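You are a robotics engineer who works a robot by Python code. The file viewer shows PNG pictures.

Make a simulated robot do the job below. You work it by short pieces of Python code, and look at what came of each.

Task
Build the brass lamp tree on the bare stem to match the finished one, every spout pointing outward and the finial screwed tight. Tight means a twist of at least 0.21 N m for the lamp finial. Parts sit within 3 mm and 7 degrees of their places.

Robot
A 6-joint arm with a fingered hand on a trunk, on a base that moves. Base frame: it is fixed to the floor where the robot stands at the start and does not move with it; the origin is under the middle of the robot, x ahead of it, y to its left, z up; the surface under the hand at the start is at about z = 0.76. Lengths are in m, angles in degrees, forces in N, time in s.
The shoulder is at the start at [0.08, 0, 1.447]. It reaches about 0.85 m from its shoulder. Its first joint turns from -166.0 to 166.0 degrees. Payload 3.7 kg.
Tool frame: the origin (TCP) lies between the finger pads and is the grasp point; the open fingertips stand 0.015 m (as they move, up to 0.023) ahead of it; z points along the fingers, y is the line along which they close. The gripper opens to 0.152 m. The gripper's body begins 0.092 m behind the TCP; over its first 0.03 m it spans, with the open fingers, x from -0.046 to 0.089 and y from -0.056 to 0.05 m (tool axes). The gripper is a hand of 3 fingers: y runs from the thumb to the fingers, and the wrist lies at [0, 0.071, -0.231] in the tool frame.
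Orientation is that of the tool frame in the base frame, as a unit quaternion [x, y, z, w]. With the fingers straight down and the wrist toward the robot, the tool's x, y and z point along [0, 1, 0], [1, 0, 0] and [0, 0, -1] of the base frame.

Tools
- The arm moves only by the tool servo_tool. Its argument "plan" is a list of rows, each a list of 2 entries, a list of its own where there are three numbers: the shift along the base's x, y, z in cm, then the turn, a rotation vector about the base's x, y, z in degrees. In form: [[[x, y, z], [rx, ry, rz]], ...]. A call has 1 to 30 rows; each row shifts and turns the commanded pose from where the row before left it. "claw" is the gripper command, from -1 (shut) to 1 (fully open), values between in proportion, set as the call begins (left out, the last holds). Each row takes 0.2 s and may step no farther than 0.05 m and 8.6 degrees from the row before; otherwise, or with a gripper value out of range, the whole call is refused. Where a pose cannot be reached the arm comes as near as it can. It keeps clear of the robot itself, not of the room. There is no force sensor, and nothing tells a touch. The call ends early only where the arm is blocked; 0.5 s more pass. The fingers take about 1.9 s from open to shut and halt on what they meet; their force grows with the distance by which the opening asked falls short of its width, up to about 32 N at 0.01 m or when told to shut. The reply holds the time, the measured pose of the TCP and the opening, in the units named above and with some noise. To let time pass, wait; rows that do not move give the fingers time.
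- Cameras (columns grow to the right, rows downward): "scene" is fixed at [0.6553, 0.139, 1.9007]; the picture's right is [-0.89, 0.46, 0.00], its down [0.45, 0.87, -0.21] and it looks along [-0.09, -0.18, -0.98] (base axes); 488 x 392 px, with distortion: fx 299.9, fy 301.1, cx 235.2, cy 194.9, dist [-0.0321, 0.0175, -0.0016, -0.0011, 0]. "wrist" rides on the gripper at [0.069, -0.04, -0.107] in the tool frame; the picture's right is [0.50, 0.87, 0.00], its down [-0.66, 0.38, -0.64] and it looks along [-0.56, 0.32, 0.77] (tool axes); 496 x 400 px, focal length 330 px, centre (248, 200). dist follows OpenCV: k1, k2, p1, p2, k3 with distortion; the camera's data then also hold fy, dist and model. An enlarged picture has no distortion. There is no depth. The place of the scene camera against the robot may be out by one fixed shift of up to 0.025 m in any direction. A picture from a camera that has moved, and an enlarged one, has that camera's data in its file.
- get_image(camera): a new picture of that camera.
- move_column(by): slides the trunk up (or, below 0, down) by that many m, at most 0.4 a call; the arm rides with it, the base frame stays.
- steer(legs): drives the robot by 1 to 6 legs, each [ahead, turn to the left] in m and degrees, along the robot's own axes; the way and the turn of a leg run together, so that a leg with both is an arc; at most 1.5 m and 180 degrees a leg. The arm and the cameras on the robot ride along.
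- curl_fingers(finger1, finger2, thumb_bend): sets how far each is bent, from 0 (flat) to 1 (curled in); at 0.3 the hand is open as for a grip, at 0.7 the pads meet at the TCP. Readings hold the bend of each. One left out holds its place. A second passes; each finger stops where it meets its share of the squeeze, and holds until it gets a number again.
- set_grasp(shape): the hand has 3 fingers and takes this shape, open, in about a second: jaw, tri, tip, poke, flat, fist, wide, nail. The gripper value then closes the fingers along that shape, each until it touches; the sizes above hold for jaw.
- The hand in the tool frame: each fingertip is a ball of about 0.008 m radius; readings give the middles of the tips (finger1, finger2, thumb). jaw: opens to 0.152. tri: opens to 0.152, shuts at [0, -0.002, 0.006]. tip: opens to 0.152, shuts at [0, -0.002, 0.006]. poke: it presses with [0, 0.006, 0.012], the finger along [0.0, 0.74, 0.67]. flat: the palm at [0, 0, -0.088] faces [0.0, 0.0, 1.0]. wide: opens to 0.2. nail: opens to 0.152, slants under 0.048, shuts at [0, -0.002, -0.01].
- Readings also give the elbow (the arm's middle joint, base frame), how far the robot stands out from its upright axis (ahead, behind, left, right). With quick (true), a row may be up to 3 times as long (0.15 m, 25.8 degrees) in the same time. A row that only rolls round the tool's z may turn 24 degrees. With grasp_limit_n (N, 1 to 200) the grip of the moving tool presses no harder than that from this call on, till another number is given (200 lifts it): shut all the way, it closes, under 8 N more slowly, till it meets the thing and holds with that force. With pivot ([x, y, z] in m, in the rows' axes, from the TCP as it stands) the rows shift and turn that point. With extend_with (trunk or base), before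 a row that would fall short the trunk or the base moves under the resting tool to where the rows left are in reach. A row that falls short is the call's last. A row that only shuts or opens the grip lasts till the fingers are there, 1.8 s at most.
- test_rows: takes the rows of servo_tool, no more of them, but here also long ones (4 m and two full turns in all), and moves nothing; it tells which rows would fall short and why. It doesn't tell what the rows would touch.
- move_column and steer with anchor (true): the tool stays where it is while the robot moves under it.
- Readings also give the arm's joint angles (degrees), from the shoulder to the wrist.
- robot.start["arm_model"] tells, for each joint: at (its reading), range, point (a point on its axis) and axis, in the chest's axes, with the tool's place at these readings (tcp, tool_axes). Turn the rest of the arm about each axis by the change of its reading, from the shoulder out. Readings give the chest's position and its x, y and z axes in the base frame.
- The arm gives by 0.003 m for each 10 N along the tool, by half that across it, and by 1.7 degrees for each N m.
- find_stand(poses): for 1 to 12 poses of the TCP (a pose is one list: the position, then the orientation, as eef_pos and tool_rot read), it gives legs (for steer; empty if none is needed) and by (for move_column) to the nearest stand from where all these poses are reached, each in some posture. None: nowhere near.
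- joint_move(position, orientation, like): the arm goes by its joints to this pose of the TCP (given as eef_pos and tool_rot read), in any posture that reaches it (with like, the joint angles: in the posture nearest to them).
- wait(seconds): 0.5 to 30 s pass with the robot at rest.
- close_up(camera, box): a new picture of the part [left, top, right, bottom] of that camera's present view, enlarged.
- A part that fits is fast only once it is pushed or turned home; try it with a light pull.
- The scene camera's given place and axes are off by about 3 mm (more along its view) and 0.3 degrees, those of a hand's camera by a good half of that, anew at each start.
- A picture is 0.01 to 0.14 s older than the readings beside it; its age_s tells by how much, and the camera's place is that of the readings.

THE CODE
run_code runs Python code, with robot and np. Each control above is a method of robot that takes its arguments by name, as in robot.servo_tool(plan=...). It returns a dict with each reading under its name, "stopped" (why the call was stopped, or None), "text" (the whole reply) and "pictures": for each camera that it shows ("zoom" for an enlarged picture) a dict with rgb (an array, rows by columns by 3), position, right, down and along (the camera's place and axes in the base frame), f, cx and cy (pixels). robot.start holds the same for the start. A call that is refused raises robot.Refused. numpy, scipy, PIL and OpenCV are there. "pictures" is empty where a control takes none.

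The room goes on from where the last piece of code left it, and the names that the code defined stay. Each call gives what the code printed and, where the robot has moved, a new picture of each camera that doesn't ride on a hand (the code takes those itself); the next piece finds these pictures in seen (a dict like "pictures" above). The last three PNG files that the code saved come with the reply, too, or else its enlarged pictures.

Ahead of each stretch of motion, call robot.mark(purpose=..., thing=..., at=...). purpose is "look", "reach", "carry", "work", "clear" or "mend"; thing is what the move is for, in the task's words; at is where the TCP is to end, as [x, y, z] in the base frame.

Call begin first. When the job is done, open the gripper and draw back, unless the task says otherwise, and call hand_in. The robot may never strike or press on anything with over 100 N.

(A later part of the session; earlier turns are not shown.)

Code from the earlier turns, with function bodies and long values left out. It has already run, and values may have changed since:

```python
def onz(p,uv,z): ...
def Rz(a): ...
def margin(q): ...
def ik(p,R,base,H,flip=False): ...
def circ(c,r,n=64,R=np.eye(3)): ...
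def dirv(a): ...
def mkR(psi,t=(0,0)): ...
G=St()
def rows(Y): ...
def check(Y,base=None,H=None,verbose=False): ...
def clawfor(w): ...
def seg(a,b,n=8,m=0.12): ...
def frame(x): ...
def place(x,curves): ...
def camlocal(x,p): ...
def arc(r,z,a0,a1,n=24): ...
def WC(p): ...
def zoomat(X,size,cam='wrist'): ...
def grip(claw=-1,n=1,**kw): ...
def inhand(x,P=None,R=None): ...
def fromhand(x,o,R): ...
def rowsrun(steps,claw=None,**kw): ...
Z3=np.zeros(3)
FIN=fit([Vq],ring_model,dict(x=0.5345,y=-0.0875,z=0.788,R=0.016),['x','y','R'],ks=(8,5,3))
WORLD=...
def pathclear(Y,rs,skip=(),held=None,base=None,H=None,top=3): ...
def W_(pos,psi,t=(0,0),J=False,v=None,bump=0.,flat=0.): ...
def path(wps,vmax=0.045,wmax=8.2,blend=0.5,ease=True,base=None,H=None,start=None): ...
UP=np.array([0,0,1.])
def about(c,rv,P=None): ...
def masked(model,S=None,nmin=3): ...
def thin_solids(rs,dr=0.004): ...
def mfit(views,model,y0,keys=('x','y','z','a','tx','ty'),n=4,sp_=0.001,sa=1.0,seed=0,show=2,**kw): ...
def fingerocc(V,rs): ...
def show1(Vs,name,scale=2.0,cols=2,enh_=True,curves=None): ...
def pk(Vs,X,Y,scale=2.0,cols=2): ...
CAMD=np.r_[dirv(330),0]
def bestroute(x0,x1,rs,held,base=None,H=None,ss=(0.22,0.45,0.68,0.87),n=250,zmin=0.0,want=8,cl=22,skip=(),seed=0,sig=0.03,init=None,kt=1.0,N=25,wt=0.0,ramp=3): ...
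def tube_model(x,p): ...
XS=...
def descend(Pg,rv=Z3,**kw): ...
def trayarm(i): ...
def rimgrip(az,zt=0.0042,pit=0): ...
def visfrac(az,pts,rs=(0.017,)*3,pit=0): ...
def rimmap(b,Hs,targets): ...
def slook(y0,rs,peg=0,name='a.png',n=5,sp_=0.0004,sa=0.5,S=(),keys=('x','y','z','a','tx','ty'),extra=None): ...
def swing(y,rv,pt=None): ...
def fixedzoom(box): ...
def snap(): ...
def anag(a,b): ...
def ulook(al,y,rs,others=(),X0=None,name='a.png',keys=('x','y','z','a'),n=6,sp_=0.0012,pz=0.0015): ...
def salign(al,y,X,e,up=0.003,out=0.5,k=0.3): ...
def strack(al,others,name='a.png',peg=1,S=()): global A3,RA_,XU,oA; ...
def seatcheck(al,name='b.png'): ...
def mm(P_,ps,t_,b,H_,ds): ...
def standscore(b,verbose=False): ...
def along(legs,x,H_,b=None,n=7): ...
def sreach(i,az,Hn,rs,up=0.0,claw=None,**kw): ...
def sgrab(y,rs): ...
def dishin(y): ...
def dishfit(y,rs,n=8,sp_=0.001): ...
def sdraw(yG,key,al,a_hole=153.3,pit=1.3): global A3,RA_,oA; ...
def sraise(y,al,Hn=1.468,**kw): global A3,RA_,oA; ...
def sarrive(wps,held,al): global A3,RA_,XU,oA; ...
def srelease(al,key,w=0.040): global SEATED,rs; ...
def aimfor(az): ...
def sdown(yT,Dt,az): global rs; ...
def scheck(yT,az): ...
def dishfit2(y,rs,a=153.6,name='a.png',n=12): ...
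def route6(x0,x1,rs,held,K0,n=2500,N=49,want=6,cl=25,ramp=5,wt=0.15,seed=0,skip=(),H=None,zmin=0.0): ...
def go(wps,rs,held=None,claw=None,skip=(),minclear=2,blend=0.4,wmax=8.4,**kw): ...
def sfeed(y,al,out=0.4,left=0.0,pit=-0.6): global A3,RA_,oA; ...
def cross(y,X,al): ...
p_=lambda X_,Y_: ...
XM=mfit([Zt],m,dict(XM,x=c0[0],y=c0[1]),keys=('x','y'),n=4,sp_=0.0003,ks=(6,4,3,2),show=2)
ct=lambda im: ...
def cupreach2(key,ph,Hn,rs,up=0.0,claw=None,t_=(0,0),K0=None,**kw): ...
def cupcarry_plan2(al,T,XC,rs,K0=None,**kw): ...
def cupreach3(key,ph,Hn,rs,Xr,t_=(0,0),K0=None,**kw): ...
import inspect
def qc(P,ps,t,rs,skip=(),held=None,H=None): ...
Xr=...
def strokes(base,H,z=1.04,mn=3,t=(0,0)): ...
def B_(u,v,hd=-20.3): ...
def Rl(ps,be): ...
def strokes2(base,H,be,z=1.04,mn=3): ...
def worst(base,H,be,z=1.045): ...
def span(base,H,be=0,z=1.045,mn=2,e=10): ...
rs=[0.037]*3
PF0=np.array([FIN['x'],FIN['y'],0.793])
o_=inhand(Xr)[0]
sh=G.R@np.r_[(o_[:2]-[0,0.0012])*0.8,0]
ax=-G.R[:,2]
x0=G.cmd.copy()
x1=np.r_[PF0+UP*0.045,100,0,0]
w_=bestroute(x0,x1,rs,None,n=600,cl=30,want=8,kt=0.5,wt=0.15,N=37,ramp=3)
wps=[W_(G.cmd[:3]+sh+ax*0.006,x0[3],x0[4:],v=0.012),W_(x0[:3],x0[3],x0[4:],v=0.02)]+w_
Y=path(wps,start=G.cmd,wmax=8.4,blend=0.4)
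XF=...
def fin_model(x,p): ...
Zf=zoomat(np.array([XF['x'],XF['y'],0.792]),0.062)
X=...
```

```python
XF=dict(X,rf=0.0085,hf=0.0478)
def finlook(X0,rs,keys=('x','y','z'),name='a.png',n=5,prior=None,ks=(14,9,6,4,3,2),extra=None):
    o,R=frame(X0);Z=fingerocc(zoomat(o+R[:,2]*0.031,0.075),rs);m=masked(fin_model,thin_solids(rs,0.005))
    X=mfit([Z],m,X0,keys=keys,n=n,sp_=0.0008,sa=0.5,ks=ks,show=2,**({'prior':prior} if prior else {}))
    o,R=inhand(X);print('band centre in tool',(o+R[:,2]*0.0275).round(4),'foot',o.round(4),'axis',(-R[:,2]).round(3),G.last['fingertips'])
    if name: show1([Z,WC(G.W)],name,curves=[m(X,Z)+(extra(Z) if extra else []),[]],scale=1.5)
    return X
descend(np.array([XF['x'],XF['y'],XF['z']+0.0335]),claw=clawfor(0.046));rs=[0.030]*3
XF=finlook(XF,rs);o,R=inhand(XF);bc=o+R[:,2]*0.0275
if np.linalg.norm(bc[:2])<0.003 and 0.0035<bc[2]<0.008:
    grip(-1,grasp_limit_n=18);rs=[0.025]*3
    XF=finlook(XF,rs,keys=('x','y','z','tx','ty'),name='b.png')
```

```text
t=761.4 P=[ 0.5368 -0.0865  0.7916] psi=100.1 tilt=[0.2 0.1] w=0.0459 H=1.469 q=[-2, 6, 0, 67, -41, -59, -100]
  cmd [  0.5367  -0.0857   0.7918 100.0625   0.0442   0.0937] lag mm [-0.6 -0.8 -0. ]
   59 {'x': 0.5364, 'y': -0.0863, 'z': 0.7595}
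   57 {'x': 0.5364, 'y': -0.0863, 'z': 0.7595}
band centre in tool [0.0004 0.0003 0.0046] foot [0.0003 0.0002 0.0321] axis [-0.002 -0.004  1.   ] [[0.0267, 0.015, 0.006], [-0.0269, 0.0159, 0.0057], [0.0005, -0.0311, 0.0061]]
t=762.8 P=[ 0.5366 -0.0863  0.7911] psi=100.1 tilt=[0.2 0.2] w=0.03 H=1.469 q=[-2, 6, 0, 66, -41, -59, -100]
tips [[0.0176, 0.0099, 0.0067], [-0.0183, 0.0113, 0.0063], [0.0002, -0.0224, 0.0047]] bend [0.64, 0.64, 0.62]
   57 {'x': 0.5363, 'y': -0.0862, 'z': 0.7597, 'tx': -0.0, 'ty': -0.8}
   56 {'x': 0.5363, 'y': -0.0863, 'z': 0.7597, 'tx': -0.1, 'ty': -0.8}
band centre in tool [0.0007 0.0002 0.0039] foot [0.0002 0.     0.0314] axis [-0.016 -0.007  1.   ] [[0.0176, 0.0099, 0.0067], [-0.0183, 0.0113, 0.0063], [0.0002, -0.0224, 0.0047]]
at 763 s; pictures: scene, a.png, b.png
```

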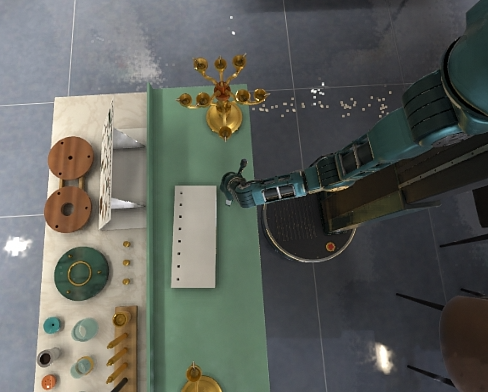

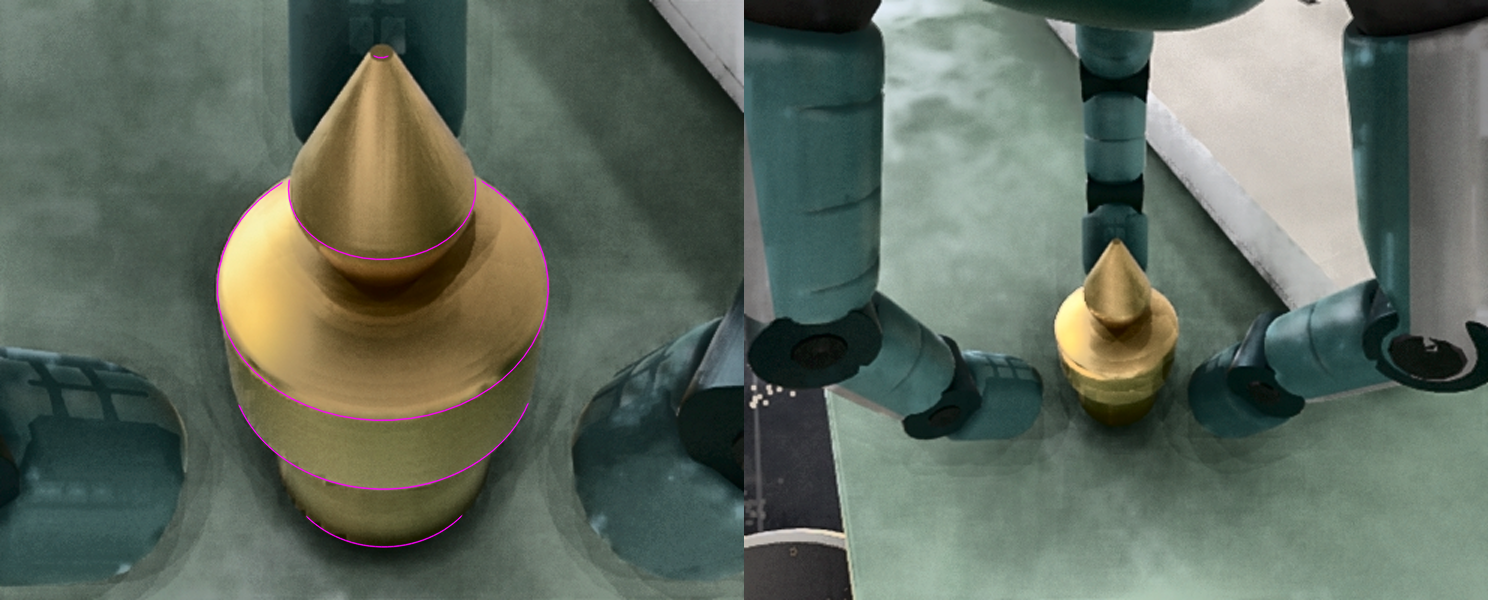

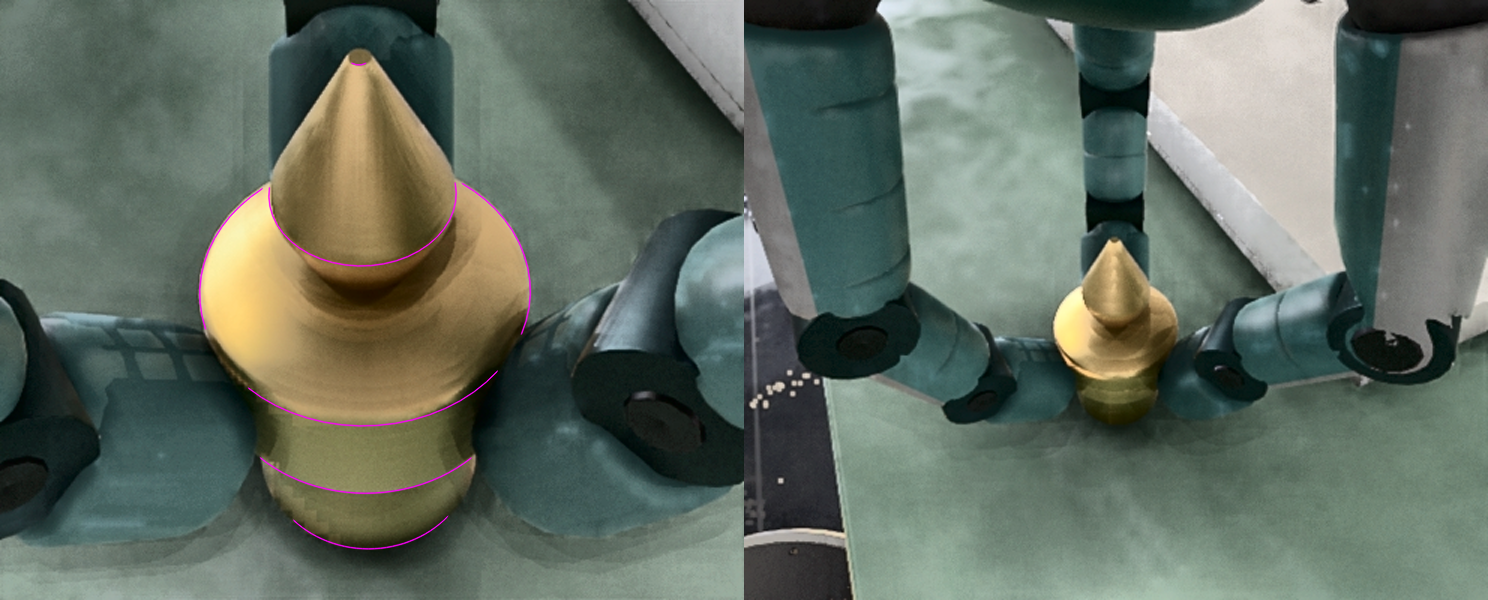

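```python
oF,RF_=inhand(XF);WORLD.pop('finial')
def fincaps(o,R): return [(o+R[:,2]*0.008,o+R[:,2]*0.012,0.0135),(o+R[:,2]*0.026,o+R[:,2]*0.029,0.0175),(o+R[:,2]*0.045,o+R[:,2]*0.057,0.009)]
held=fincaps(oF,RF_)
robot.mark(purpose='carry',thing='finial',at=[0.4266,-0.3967,1.045])
rowsrun([(UP*z,Z3) for z in (0.005,0.012,0.012,0.005)])
XF=finlook(fromhand(XF,oF,RF_),rs,keys=('x','y','z','tx','ty'));print((inhand(XF)[0]-oF)*1e3);oF,RF_=inhand(XF)
psf=99.;Pp=np.array([0.4262,-0.3970,1.026+oF[2]])-mkR(psf)@CAMD*0.012;x1=np.r_[Pp,psf,0,0];print(x1,margin(ik(Pp,mkR(psf),G.base,G.H)))
wps=bestroute(G.cmd,x1,rs,held,n=900,cl=30,want=7,wt=0.15,ramp=3,N=41)
Y=path(wps,start=G.cmd,wmax=8.4,blend=0.4);check(Y);pathclear(Y,rs,(),held,top=6);print(Y.round(3));print(robot.test_rows(plan=rows(Y))['text'].split('\n')[0])
```

```text
t=764.1 P=[ 0.5396 -0.0851  0.8235] psi=100.1 tilt=[0.1 0.1] w=0.03 H=1.469 q=[-3, 4, 0, 77, -39, -66, -106]
  cmd [  0.5367  -0.0857   0.8258 100.0625   0.0442   0.0937] lag mm [ 2.6  1.1 -2. ]
   66 {'x': 0.5392, 'y': -0.0851, 'z': 0.792, 'tx': -0.1, 'ty': -0.6}
   64 {'x': 0.5392, 'y': -0.0851, 'z': 0.792, 'tx': -0.1, 'ty': -0.6}
band centre in tool [0.0007 0.0002 0.0039] foot [ 0.0004 -0.      0.0314] axis [-0.012 -0.006  1.   ] [[0.0176, 0.0099, 0.0067], [-0.0183, 0.0113, 0.0063], [0.0002, -0.0224, 0.0047]]
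[ 0.1291 -0.034   0.0281]
[ 0.4355 -0.3894  1.0574 99.      0.      0.    ] 7.114032800205422
route margin 7.8 clear 23.4 length 0.440 turn -1 lean share 0.95 ['u -0.0243 v 0.2470 z 0.9357', 'u -0.0113 v 0.1594 z 1.0381', 'u -0.0031 v 0.1002 z 1.0793', 'u 0.0051 v 0.0507 z 1.0688']
rows 12 min margin 7.1 end margin 7.1 max joint step 8.4 max tilt 3.3
  clear mm [(7.1, 'stem', 'held', 12), (14.6, 'sleeveOn', 'held', 12), (27.7, 'C22', 'held', 10), (29.9, 'C112', 'f1t', 11), (31.3, 'S22', 'held', 12), (32.0, 'C67', 'thd', 5)]
[[  0.537  -0.086   0.826 100.062   0.044   0.094]
 [  0.531  -0.096   0.842  99.62    0.34    0.199]
 [  0.52   -0.118   0.875  98.794   0.93    0.369]
 [  0.509  -0.14    0.908  98.077   1.499   0.469]
 [  0.5    -0.164   0.94   97.481   2.023   0.5  ]
 [  0.493  -0.189   0.972  97.027   2.465   0.472]
 [  0.487  -0.214   1.003  96.693   2.828   0.395]
 [  0.48   -0.241   1.033  96.459   3.129   0.257]
 [  0.472  -0.271   1.06   96.409   3.274   0.033]
 [  0.462  -0.306   1.076  96.789   2.932  -0.229]
 [  0.452  -0.345   1.071  97.663   1.872  -0.306]
 [  0.442  -0.375   1.062  98.541   0.659  -0.141]
 [  0.436  -0.389   1.057  99.002  -0.009  -0.003]]
every row is in reach
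at 764 s; pictures: scene, a.png
```

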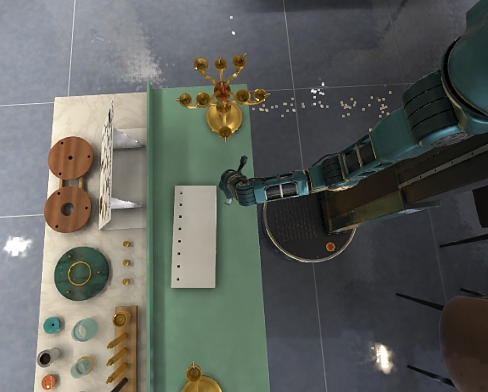

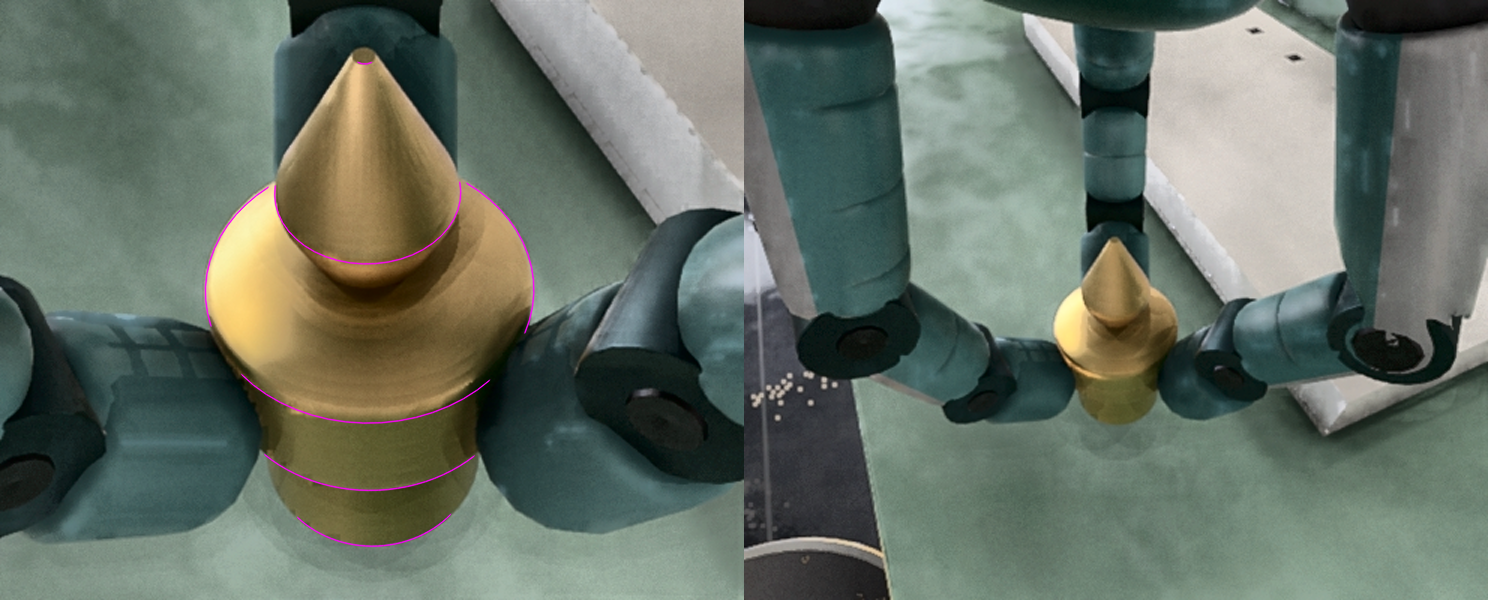

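```python
go(wps,rs,held)
XF=finlook(fromhand(XF,oF,RF_),rs,keys=('x','y','z','tx','ty'),name=None)
print(XS if 'XS' in globals() else None)
Zs=zoomat(np.array([0.4262,-0.3970,1.012]),0.05)
XT=dict(XS,x=0.4262,y=-0.3970,z=1.007,tx=0,ty=0)
show1([Zs,WC(G.W)],'a.png',curves=[tube_model(XT,Zs)[:3]+[circ((0.4262,-0.3970,1.0163),0.003,30)],[]],scale=1.5)
```

```text
rows 12 min margin 7.1 end margin 7.1 max joint step 8.4 max tilt 3.3
  clear mm [(7.1, 'stem', 'held', 12), (14.6, 'sleeveOn', 'held', 12), (27.7, 'C22', 'held', 10)]
  steps 8.4 0.045
t=767.0 P=[ 0.4363 -0.3888  1.0562] psi=99.0 tilt=[-0.1  0.2] w=0.03 H=1.469 q=[43, 30, 0, 90, -11, -81, -165]
  lag mm/deg [ 0.8 -0.2 -1.6] [-0.01 -0.09  0.2 ]
   60 {'x': 0.4359, 'y': -0.389, 'z': 1.0247, 'tx': -0.3, 'ty': -0.3}
   58 {'x': 0.4359, 'y': -0.3891, 'z': 1.0248, 'tx': -0.7, 'ty': 0.1}
band centre in tool [0.0005 0.     0.004 ] foot [ 0.0003 -0.0002  0.0315] axis [-0.007 -0.006  1.   ] [[0.0175, 0.0097, 0.0046], [-0.0183, 0.0113, 0.0063], [0.0002, -0.0224, 0.0047]]
{'x': np.float64(0.42427097892419924), 'y': np.float64(-0.39644493565278155), 'z': np.float64(0.9708278420328073), 'a': np.float64(-77.7739947004431), 'tx': np.float64(-0.26105045231145985), 'ty': np.float64(-0.10821755247034189), 'R': np.float64(0.0126), 'Rc': np.float64(0.0099), 'Ri': np.float64(0.0089), 'hs': np.float64(0.08408392009372244), 'sides': ((0.003, 0.024), (0.08, 0.086)), 'sc': 88.43694620620283}
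at 767 s; pictures: scene, a.png
```

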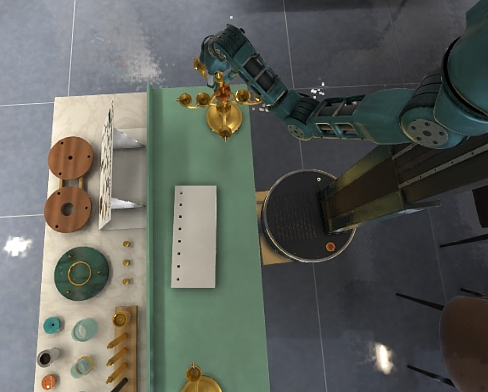

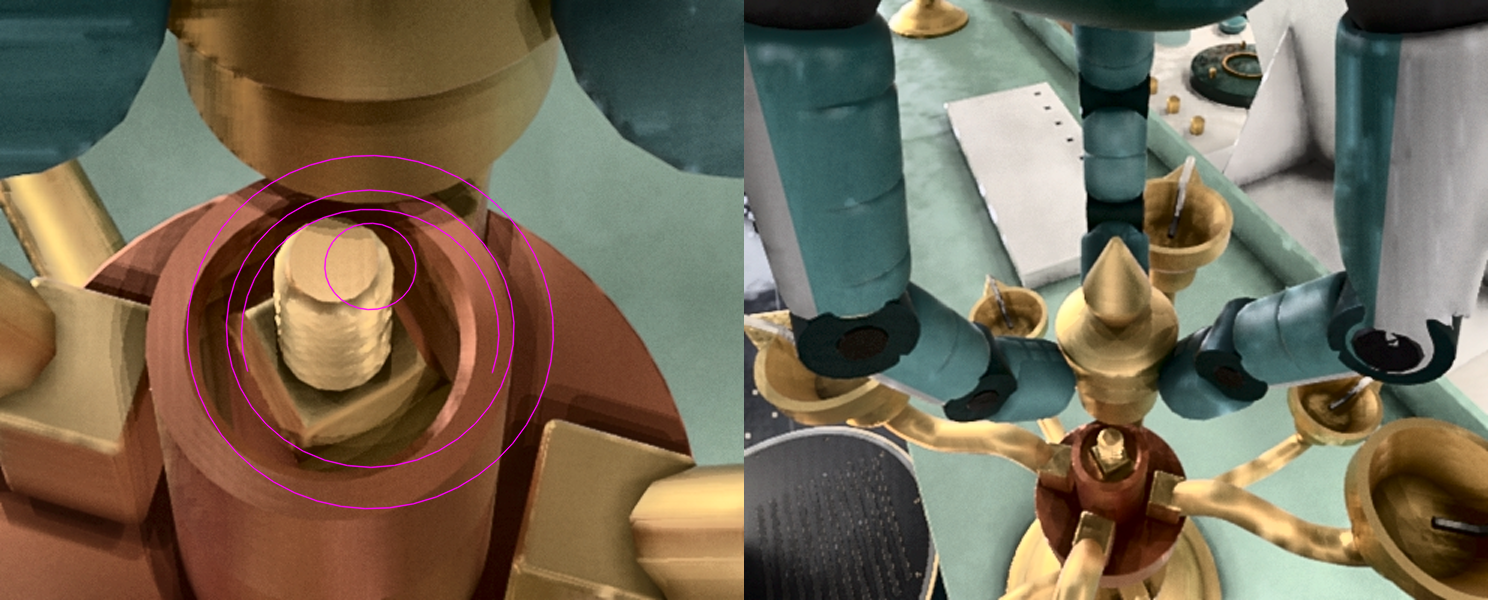

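```python
def top_model(x,p):
    """origin: stem axis at the sleeve's top"""
    xv=dict(x,**x['vis']) if 'vis' in x else x;c=camlocal(xv,p);az=np.degrees(np.arctan2(c[1],c[0]));D=np.linalg.norm(c[:2]);cs=[]
    o=np.array([x.get('ox',0),x.get('oy',0),0]);R_=x['R'];b=np.degrees(np.arccos(R_/D))
    cs+=[arc(R_,0,az-x.get('sp',140),az+x.get('sp',140),50)+o]
    for sg in (1,-1): cs+=[seg([*(R_*dirv(az+sg*b)),-0.003],[*(R_*dirv(az+sg*b)),-0.022],12)+o]
    if x.get('stud',1):
        cs+=[circ((0,0,x['hs']),x['rt'],26),arc(0.0099,0,az+60,az+130,10)+o,arc(0.0099,0,az-130,az-60,10)+o]
        for sg in (1,-1): cs+=[seg([*(0.004*dirv(az+sg*87)),x['hs']-0.0015],[*(0.004*dirv(az+sg*87)),x['hs']-0.011],8)]
    return place(x,cs)
cd=G.R@CAMD;sd=np.array([-cd[1],cd[0],0])
p0=onz(Zs,pk(Zs,(334,263),1.5) if False else None,0) if False else None
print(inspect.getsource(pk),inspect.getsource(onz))
```

```text
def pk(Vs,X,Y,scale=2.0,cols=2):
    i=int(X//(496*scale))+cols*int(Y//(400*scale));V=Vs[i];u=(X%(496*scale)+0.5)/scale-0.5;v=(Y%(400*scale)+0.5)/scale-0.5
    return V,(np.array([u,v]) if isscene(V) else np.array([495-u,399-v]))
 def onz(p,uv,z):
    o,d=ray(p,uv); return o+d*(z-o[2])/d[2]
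at 767 s; pictures: none, as the robot has not moved
```

```python
p0=onz(*pk([Zs],334,263,1.5),1.0158);print(p0)
XT=dict(x=p0[0],y=p0[1],z=1.0065,a=0,tx=0,ty=0,R=0.0126,hs=0.0093,rt=0.003,ox=0,oy=0)
Zs=zoomat(np.array([p0[0],p0[1],1.008]),0.04)
X=mfit([Zs],top_model,XT,keys=('x','y','z','ox','oy'),n=8,sp_=0.0004,ks=(12,8,5,3,2),prior=dict(ox=0.001,oy=0.001));print(X)
X2=mfit([Zs],top_model,dict(X,ox=0,oy=0),keys=('x','y','z','hs'),n=8,sp_=0.0004,ks=(12,8,5,3,2));print(X2)
Zt=zoomat(np.array([p0[0],p0[1],1.010]),0.02)
show1([Zs,Zt],'a.png',curves=[top_model(X,Zs),[]],scale=1.5)
```

```text
[ 0.425  -0.3949  1.0158]
   63 {'x': 0.4236, 'y': -0.3958, 'z': 1.007, 'ox': 0.0002, 'oy': 0.0004}
   61 {'x': 0.424, 'y': -0.3954, 'z': 1.007, 'ox': -0.0002, 'oy': 0.0001}
{'x': np.float64(0.42364101814827004), 'y': np.float64(-0.39575985037259737), 'z': np.float64(1.0070249611874076), 'a': 0, 'tx': 0, 'ty': 0, 'R': 0.0126, 'hs': 0.0093, 'rt': 0.003, 'ox': np.float64(0.00016465221454965313), 'oy': np.float64(0.00041700534777707105), 'sc': 62.75600101730502}
   63 {'x': 0.4238, 'y': -0.3953, 'z': 1.007, 'hs': 0.0097}
   63 {'x': 0.4238, 'y': -0.3953, 'z': 1.007, 'hs': 0.0089}
{'x': np.float64(0.42381146528853575), 'y': np.float64(-0.3953348111370677), 'z': np.float64(1.0070194277087252), 'a': 0, 'tx': 0, 'ty': 0, 'R': 0.0126, 'hs': np.float64(0.009678832385251697), 'rt': 0.003, 'ox': 0, 'oy': 0, 'sc': 63.48417986948425}
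at 767 s; pictures: a.png
```

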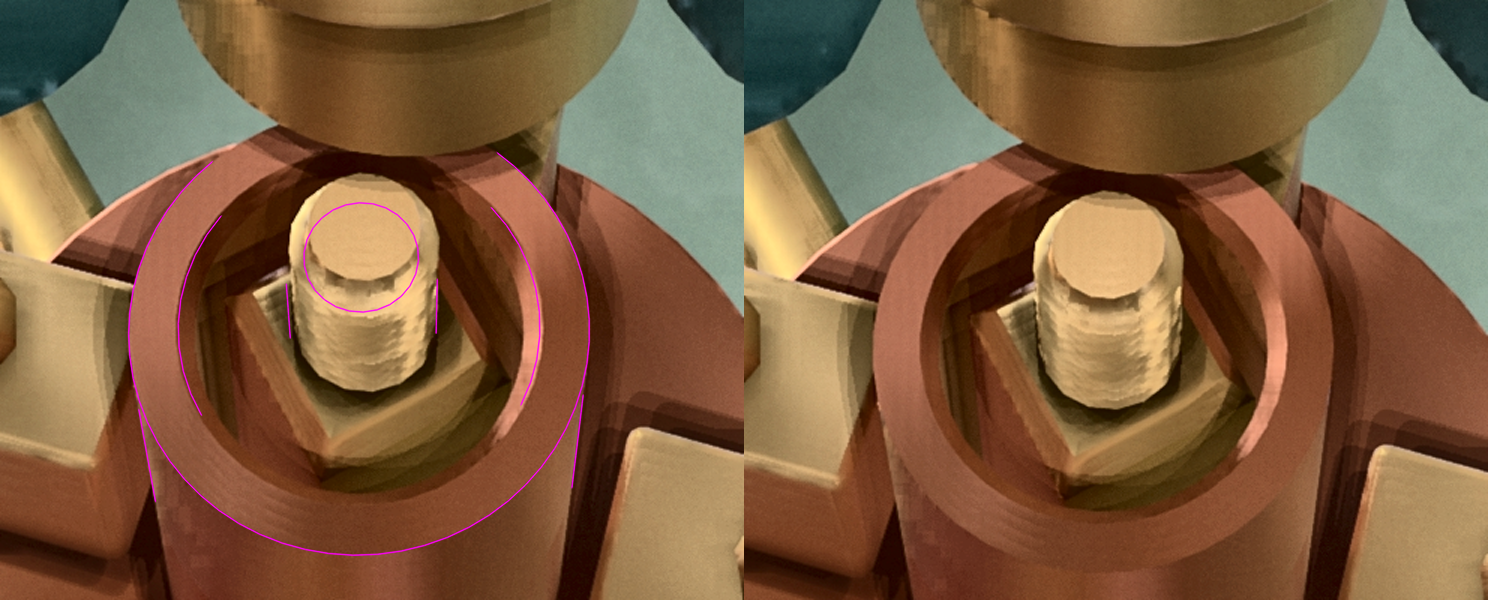

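```python
def top_model2(x,p):
    cs=top_model(x,p);xv=dict(x,**x['vis']) if 'vis' in x else x;c=camlocal(xv,p);az=np.degrees(np.arctan2(c[1],c[0]));zb=x['hs']-x['ls']
    e=[arc(0.004,zb,az-70,az+70,16)];Rs=Rz(-22.7)
    for w,z in ((x['w1'],zb),(0.006,zb-x['ch'])):
        K=np.array([[w,w,z],[-w,w,z],[-w,-w,z],[w,-w,z]])@Rs.T
        for i in range(4):
            m=(K[i]+K[(i+1)%4])/2
            if m[:2]@c[:2]>0: e.append(seg(K[i],K[(i+1)%4],12))
    return cs+place(x,e)
X3=mfit([Zs],top_model2,dict(X2,hs=0.0135,ls=0.0123,w1=0.0048,ch=0.0035),keys=('x','y','z','hs','ox','oy','ls','w1','ch'),n=14,sp_=0.0003,ks=(10,6,4,3,2),prior=dict(ox=0.001,oy=0.001),show=5)
show1([Zs],'a.png',curves=[top_model2(X3,Zs)],scale=2);print(XM,WORLD['sleeveOn'][:,2].max())
```

```text
87 {'x': 0.4241, 'y': -0.3956, 'z': 1.007, 'hs': 0.0135, 'ox': -0.0003, 'oy': 0.0003, 'ls': 0.0119, 'w1': 0.0046, 'ch': 0.0037}
   81 {'x': 0.424, 'y': -0.3955, 'z': 1.007, 'hs': 0.0135, 'ox': -0.0002, 'oy': 0.0001, 'ls': 0.0127, 'w1': 0.0051, 'ch': 0.0033}
   73 {'x': 0.4238, 'y': -0.3953, 'z': 1.0071, 'hs': 0.0132, 'ox': -0.0001, 'oy': -0.0, 'ls': 0.0125, 'w1': 0.0049, 'ch': 0.0036}
   67 {'x': 0.4237, 'y': -0.3956, 'z': 1.007, 'hs': 0.0133, 'ox': 0.0001, 'oy': 0.0003, 'ls': 0.0123, 'w1': 0.0046, 'ch': 0.0031}
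   67 {'x': 0.424, 'y': -0.3955, 'z': 1.0071, 'hs': 0.0139, 'ox': -0.0002, 'oy': 0.0001, 'ls': 0.0126, 'w1': 0.0048, 'ch': 0.0033}
{'x': np.float64(0.42240959214615753), 'y': np.float64(-0.3954658885215211), 'z': np.float64(1.015308623522199), 'a': np.float64(-22.667578001898846), 'rt': np.float64(0.0029745848183071826), 'w': np.float64(0.01213885958995197), 'hs': np.float64(0.015883902719931065), 'tx': 0, 'ty': 0, 'L': 0.02, 'sc': 47.98017325398389} 1.004
at 767 s; pictures: a.png
```

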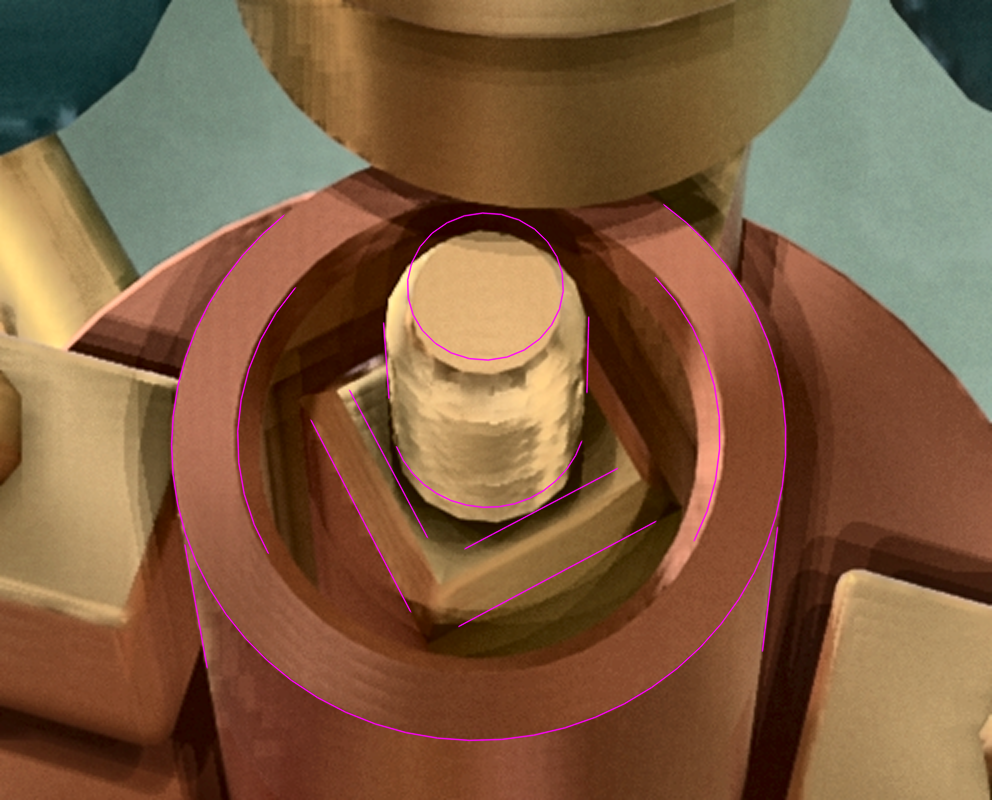

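```python
XT=dict(X3,x=0.4240,y=-0.3955,hs=0.012,ox=-0.0002,oy=0.0002)
def finto(XF,XT,gap,gain=0.3):
    o,R=frame(XF);rv=-np.array([XF['tx'],XF['ty'],0.])*0.6
    return about(o,rv,G.P)+np.array([XT['x'],XT['y'],XT['z']+gap])-o-(G.cmd[:3]-G.P)*gain,rv
def gaplook(XF,XT,rs,keys=('x','y'),name='a.png',prior=None):
    """the sleeve's top below the finial, in the same picture as the finial's foot"""
    o,R=frame(XF);Z=fingerocc(zoomat(np.array([XT['x'],XT['y'],XT['z']+0.003]),0.05),rs)
    def mod(x,p):
        xv=dict(x,**x['vis']) if 'vis' in x else x;c=camlocal(xv,p);az=np.degrees(np.arctan2(c[1],c[0]));D=np.linalg.norm(c[:2]);oo=np.array([x['ox'],x['oy'],0]);R_=x['R'];b=np.degrees(np.arccos(R_/D))
        cs=[arc(R_,0,az-75,az+75,50)+oo]+[seg([*(R_*dirv(az+sg*b)),-0.002],[*(R_*dirv(az+sg*b)),-0.026],24)+oo for sg in (1,-1)]
        return place(x,cs)
    m=masked(mod,thin_solids(rs,0.004));X=mfit([Z],m,XT,keys=keys,n=6,sp_=0.0006,ks=(12,8,5,3,2),**({'prior':prior} if prior else {}))
    cd=G.R@CAMD;e=o-[X['x'],X['y'],X['z']];print('foot minus axis: toward camera %.1f sideways %.1f gap %.1f tilt %s'%(e[:2]@cd[:2]*1e3,e[:2]@[-cd[1],cd[0]]*1e3,e[2]*1e3,np.round([XF['tx'],XF['ty']],1)))
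    if name: show1([Z,WC(G.W)],name,curves=[m(X,Z)+fin_model(dict(XF,cut=10),Z)[1:3],[]],scale=1.5)
    return X,e
oF,RF_=inhand(XF);d,rv=finto(XF,XT,0.0150);dl=d*[1,1,0];print(d,rv)
rowsrun([(dl*0.3,rv*0.5),(dl*0.42+UP*d[2]*0.3,rv*0.5),(dl*0.22+UP*d[2]*0.45,Z3),(dl*0.06+UP*d[2]*0.25,Z3)])
XF=finlook(fromhand(XF,oF,RF_),rs,keys=('x','y','z','tx','ty'),name=None)
X,e=gaplook(XF,XT,rs)
```

```text
[-0.0117 -0.0064 -0.003 ] [ 0.2031  0.1686 -0.    ]
t=768.3 P=[ 0.4246 -0.3961  1.054 ] psi=99.0 tilt=[-0.2  0.1] w=0.0297 H=1.469 q=[45, 29, 0, 89, -10, -80, -166]
  cmd [ 0.4241 -0.3959  1.0539 98.997   0.1615  0.2364] lag mm [ 0.3  0.3 -0.1]
   55 {'x': 0.4241, 'y': -0.3964, 'z': 1.0227, 'tx': -0.5, 'ty': -0.1}
   54 {'x': 0.4241, 'y': -0.3964, 'z': 1.0227, 'tx': -0.4, 'ty': -0.2}
band centre in tool [ 0.0006 -0.      0.0038] foot [ 0.0005 -0.0002  0.0313] axis [-0.004 -0.005  1.   ] [[0.0175, 0.0097, 0.0046], [-0.0183, 0.0113, 0.0063], [0.0002, -0.0224, 0.0047]]
   80 {'x': 0.4247, 'y': -0.3965}
   80 {'x': 0.4247, 'y': -0.3965}
foot minus axis: toward camera 0.5 sideways -0.4 gap 15.7 tilt [-0.5 -0.1]
at 768 s; pictures: scene, a.png
```

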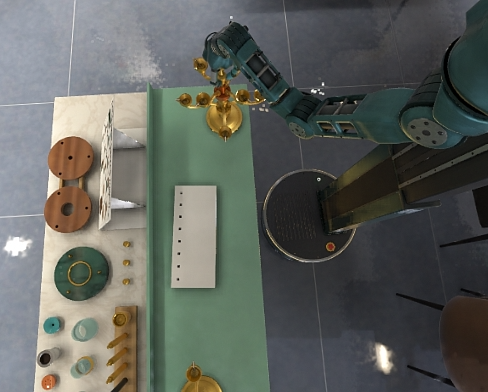

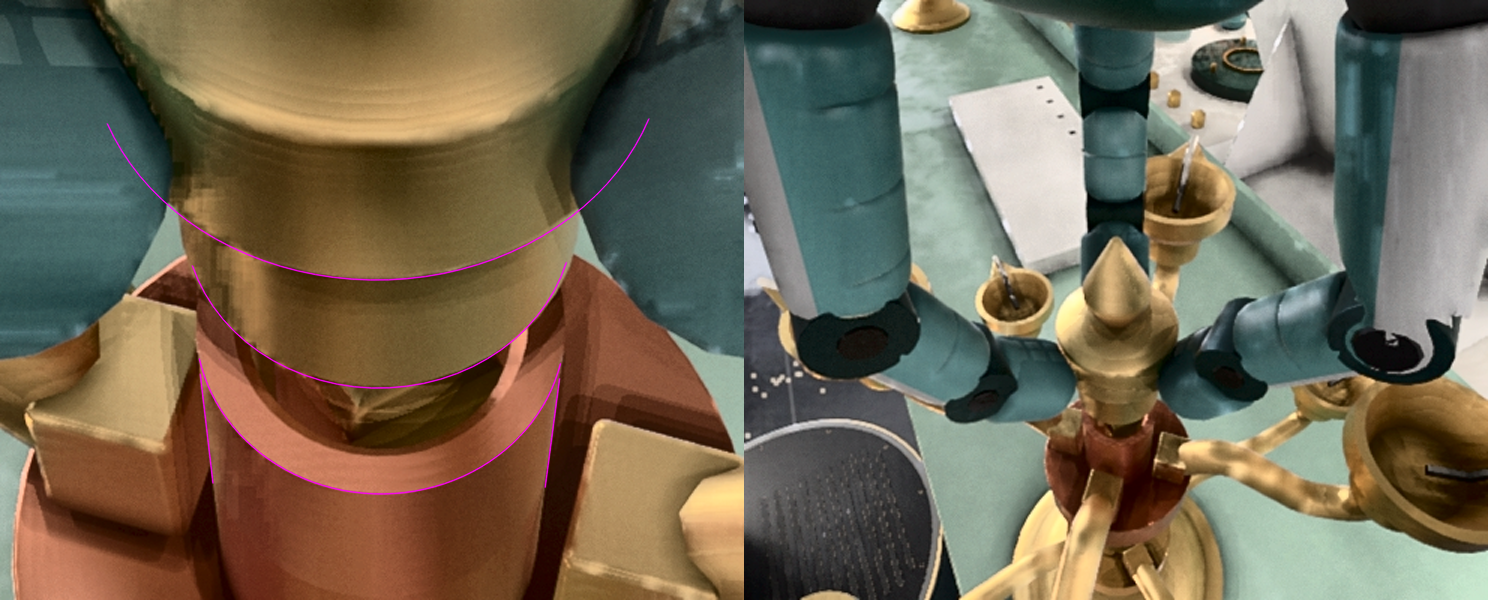

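```python
XT=X;oF,RF_=inhand(XF);d,rv=finto(XF,XT,0.0085,0.0);dl=d*[1,1,0];print(d,rv)
robot.mark(purpose='work',thing='finial',at=[float(v) for v in G.cmd[:3]+d])
rowsrun([(dl+UP*d[2]*0.2,rv),(UP*d[2]*0.3,Z3),(UP*d[2]*0.3,Z3),(UP*d[2]*0.2,Z3)])
XF=finlook(fromhand(XF,oF,RF_),rs,keys=('x','y','z','tx','ty'),name=None);print('moved in hand',((inhand(XF)[0]-oF)*1e3).round(1))
X,e=gaplook(XF,XT,rs)
```

```text
[ 0.0007 -0.0002 -0.0072] [ 0.2772  0.0831 -0.    ]
t=769.6 P=[ 0.4274 -0.3962  1.0476] psi=99.0 tilt=[ 0.3 -0.1] w=0.0297 H=1.469 q=[45, 30, 0, 88, -10, -79, -166]
  cmd [ 0.4248 -0.3961  1.0467 98.9975  0.4388  0.3196] lag mm [ 2.4 -1.4  1.2]
   54 {'x': 0.4272, 'y': -0.3962, 'z': 1.016, 'tx': -0.3, 'ty': -0.1}
   53 {'x': 0.4271, 'y': -0.3963, 'z': 1.0161, 'tx': -0.3, 'ty': -0.2}
band centre in tool [0.0003 0.0002 0.0042] foot [ 0.0004 -0.0001  0.0317] axis [ 0.002 -0.011  1.   ] [[0.0175, 0.0097, 0.0046], [-0.0183, 0.0113, 0.0063], [0.0002, -0.0224, 0.0047]]
moved in hand [-0.1  0.   0.4]
   78 {'x': 0.4259, 'y': -0.3959}
   78 {'x': 0.4259, 'y': -0.3959}
foot minus axis: toward camera -0.7 sideways 1.1 gap 9.0 tilt [-0.3 -0.1]
at 770 s; pictures: scene, a.png
```

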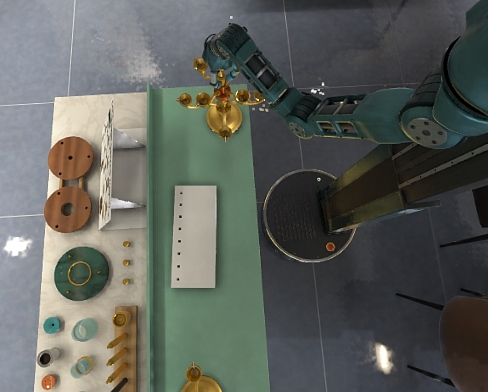

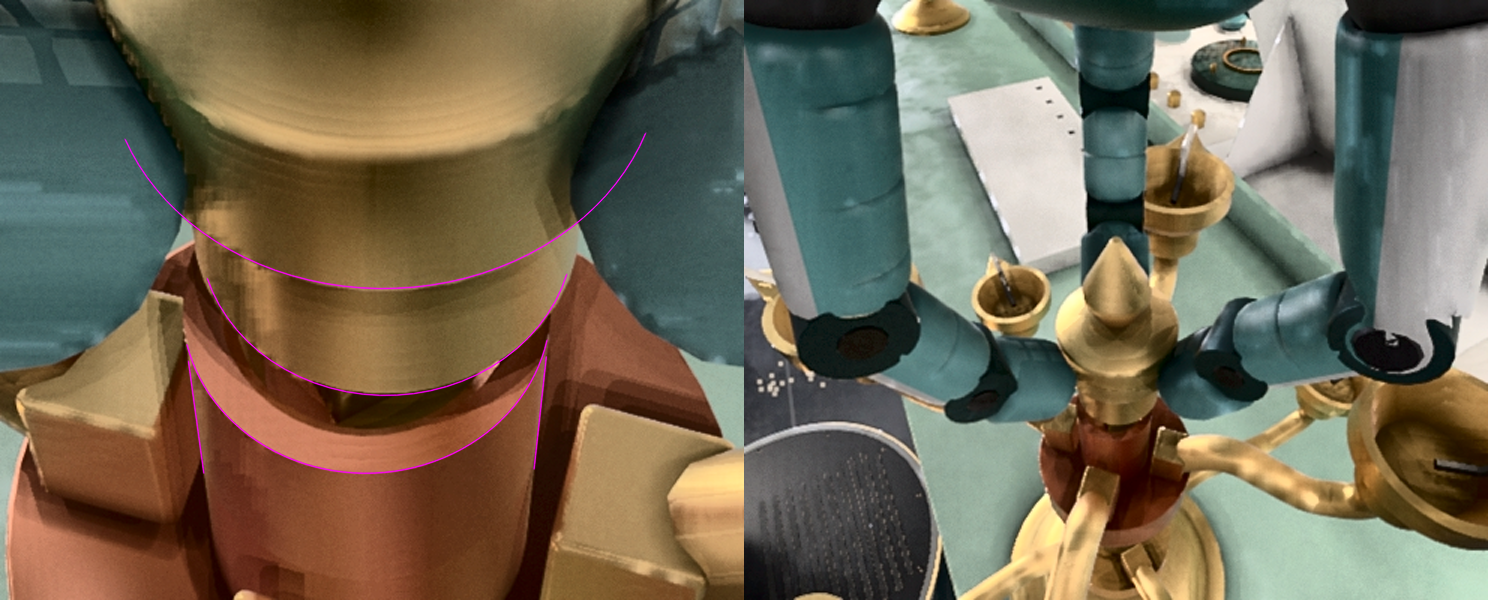

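```python
XT=X;oF,RF_=inhand(XF);dl=-e*[1,1,0]*0.8
rowsrun([(dl*0.7-UP*0.0003,Z3),(dl*0.3-UP*0.001,Z3),(-UP*0.0012,Z3)])
XF=finlook(fromhand(XF,oF,RF_),rs,keys=('x','y','z','tx','ty'),name=None);print('moved in hand',((inhand(XF)[0]-oF)*1e3).round(1))
X,e=gaplook(XF,XT,rs)
```

```text
t=770.7 P=[ 0.4244 -0.3953  1.0448] psi=98.9 tilt=[ 0.4 -0. ] w=0.0301 H=1.469 q=[45, 29, 0, 88, -10, -79, -166]
  cmd [ 0.4238 -0.3958  1.0442 98.9975  0.4388  0.3196] lag mm [0.5 0.3 0.7]
   58 {'x': 0.4241, 'y': -0.3953, 'z': 1.0135, 'tx': 0.2, 'ty': -0.5}
   56 {'x': 0.4241, 'y': -0.3953, 'z': 1.0134, 'tx': 0.1, 'ty': -0.6}
band centre in tool [0.0006 0.     0.0038] foot [ 0.0004 -0.0001  0.0313] axis [-0.008 -0.006  1.   ] [[0.0175, 0.0097, 0.0046], [-0.0183, 0.0113, 0.0063], [0.0002, -0.0224, 0.0047]]
moved in hand [ 0.  -0.  -0.3]
   38 {'x': 0.4254, 'y': -0.3951}
   33 {'x': 0.4254, 'y': -0.3951}
foot minus axis: toward camera 1.1 sideways -0.7 gap 6.5 tilt [ 0.2 -0.5]
at 771 s; pictures: scene, a.png
```

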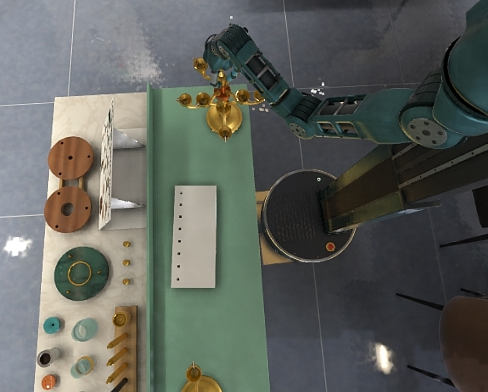

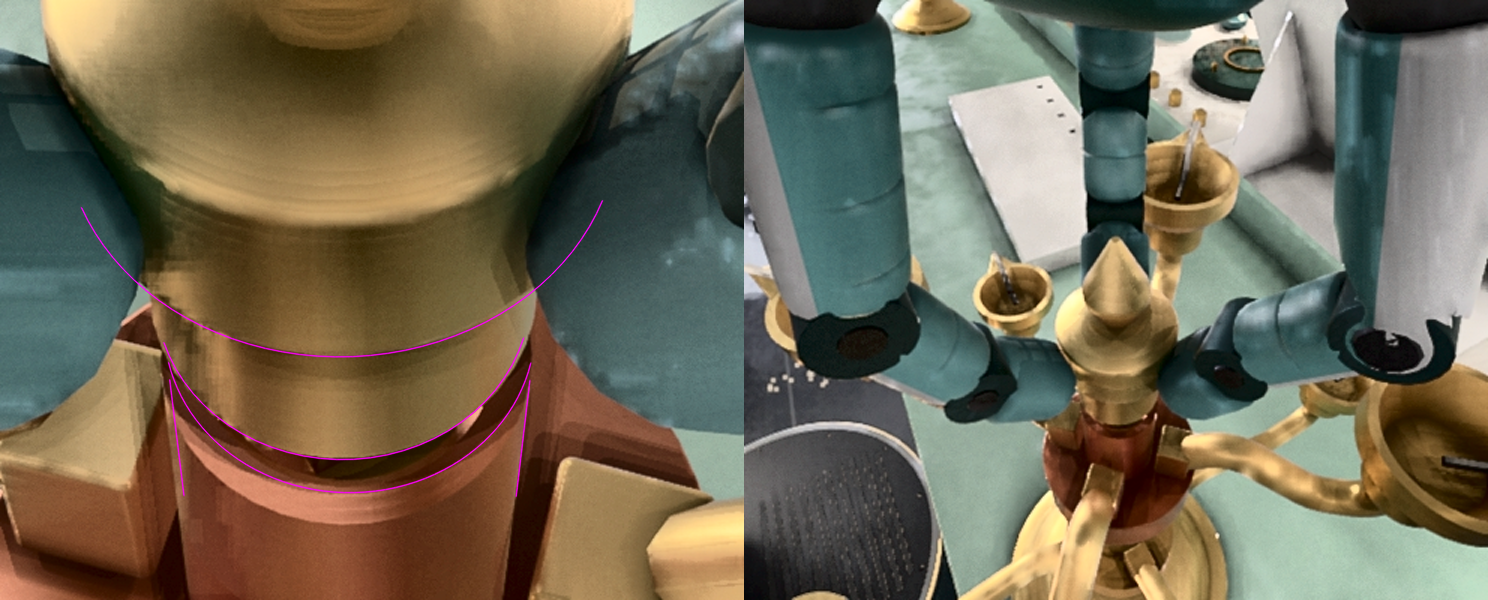

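```python
A=[]
for i in range(8):
    r=robot.get_image(camera='wrist');A.append(np.r_[r['pictures']['wrist']['position'],r.get('eef_pos',[0,0,0]),r.get('clock',0)])
A=np.array(A);print(A.round(4));print(r['text'])
cd=G.R@CAMD
X,e=gaplook(XF,dict(X,x=X['x']+0.0022*cd[0],y=X['y']+0.0022*cd[1]),rs)
```

```text
[[ 0.3621 -0.4463  1.1514  0.      0.      0.      0.    ]
 [ 0.3621 -0.4463  1.1514  0.      0.      0.      0.    ]
 [ 0.3621 -0.4463  1.1514  0.      0.      0.      0.    ]
 [ 0.3621 -0.4463  1.1514  0.      0.      0.      0.    ]
 [ 0.3621 -0.4463  1.1514  0.      0.      0.      0.    ]
 [ 0.3621 -0.4463  1.1514  0.      0.      0.      0.    ]
 [ 0.3621 -0.4463  1.1514  0.      0.      0.      0.    ]
 [ 0.3621 -0.4463  1.1514  0.      0.      0.      0.    ]]
taken
   55 {'x': 0.4236, 'y': -0.3962}
   55 {'x': 0.4236, 'y': -0.3962}
foot minus axis: toward camera -1.0 sideways -0.5 gap 6.5 tilt [ 0.2 -0.5]
at 771 s; pictures: a.png
```

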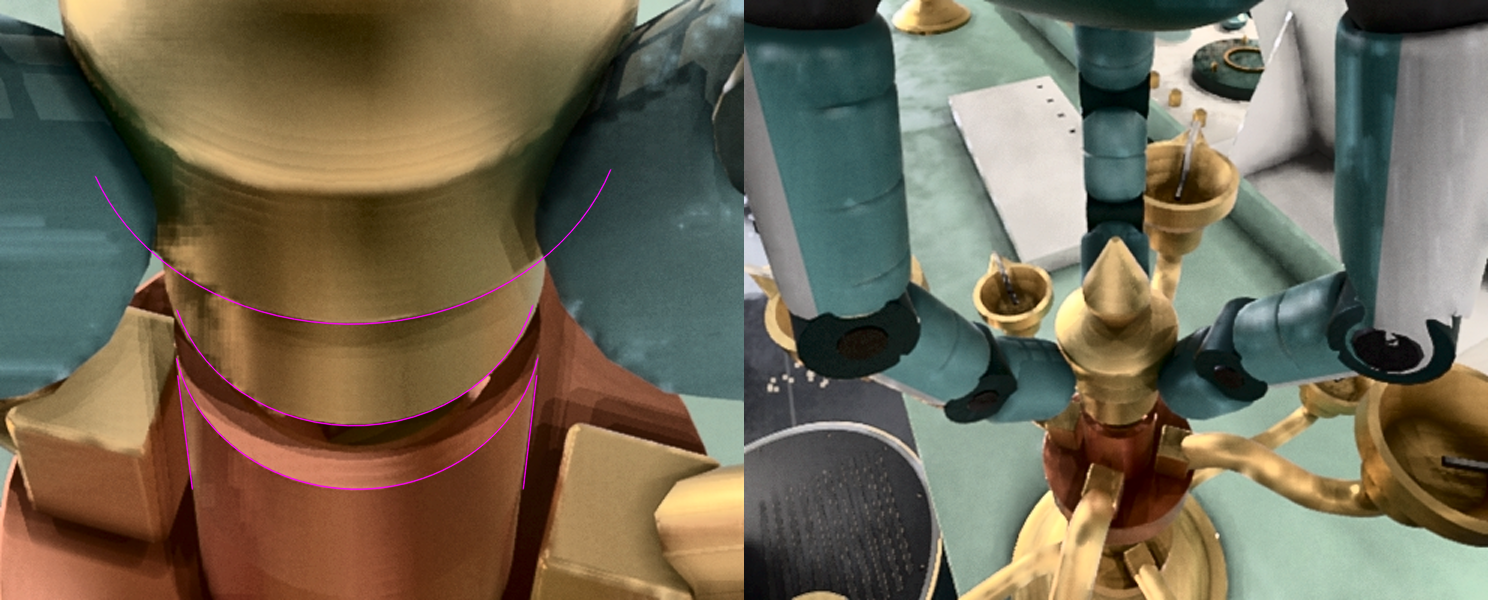

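```python
XT=X;oF,RF_=inhand(XF);dl=-e*[1,1,0]*0.4
rowsrun([(dl*0.7-UP*0.0008,Z3),(dl*0.3-UP*0.0012,Z3),(-UP*0.001,Z3)])
XF=finlook(fromhand(XF,oF,RF_),rs,keys=('x','y','z','tx','ty'),name=None);print('moved in hand',((inhand(XF)[0]-oF)*1e3).round(1))
X,e=gaplook(XF,XT,rs)
```

```text
t=771.8 P=[ 0.4265 -0.397   1.0415] psi=98.8 tilt=[ 0.3 -0.2] w=0.0299 H=1.469 q=[45, 29, 0, 87, -10, -78, -166]
  cmd [ 0.4236 -0.3962  1.0412 98.9975  0.4388  0.3196] lag mm [ 1.9 -0.9  0.1]
   60 {'x': 0.4262, 'y': -0.397, 'z': 1.01, 'tx': 0.1, 'ty': -0.2}
   59 {'x': 0.4263, 'y': -0.397, 'z': 1.0099, 'tx': 0.2, 'ty': -0.4}
band centre in tool [0.0005 0.     0.004 ] foot [ 0.0004 -0.0001  0.0315] axis [-0.001 -0.005  1.   ] [[0.0175, 0.0097, 0.0046], [-0.0183, 0.0113, 0.0063], [0.0002, -0.0224, 0.0047]]
moved in hand [0.  0.  0.1]
   21 {'x': 0.4236, 'y': -0.3957}
   21 {'x': 0.4238, 'y': -0.3954}
foot minus axis: toward camera -1.2 sideways 2.7 gap 3.0 tilt [ 0.1 -0.2]
at 772 s; pictures: scene, a.png
```

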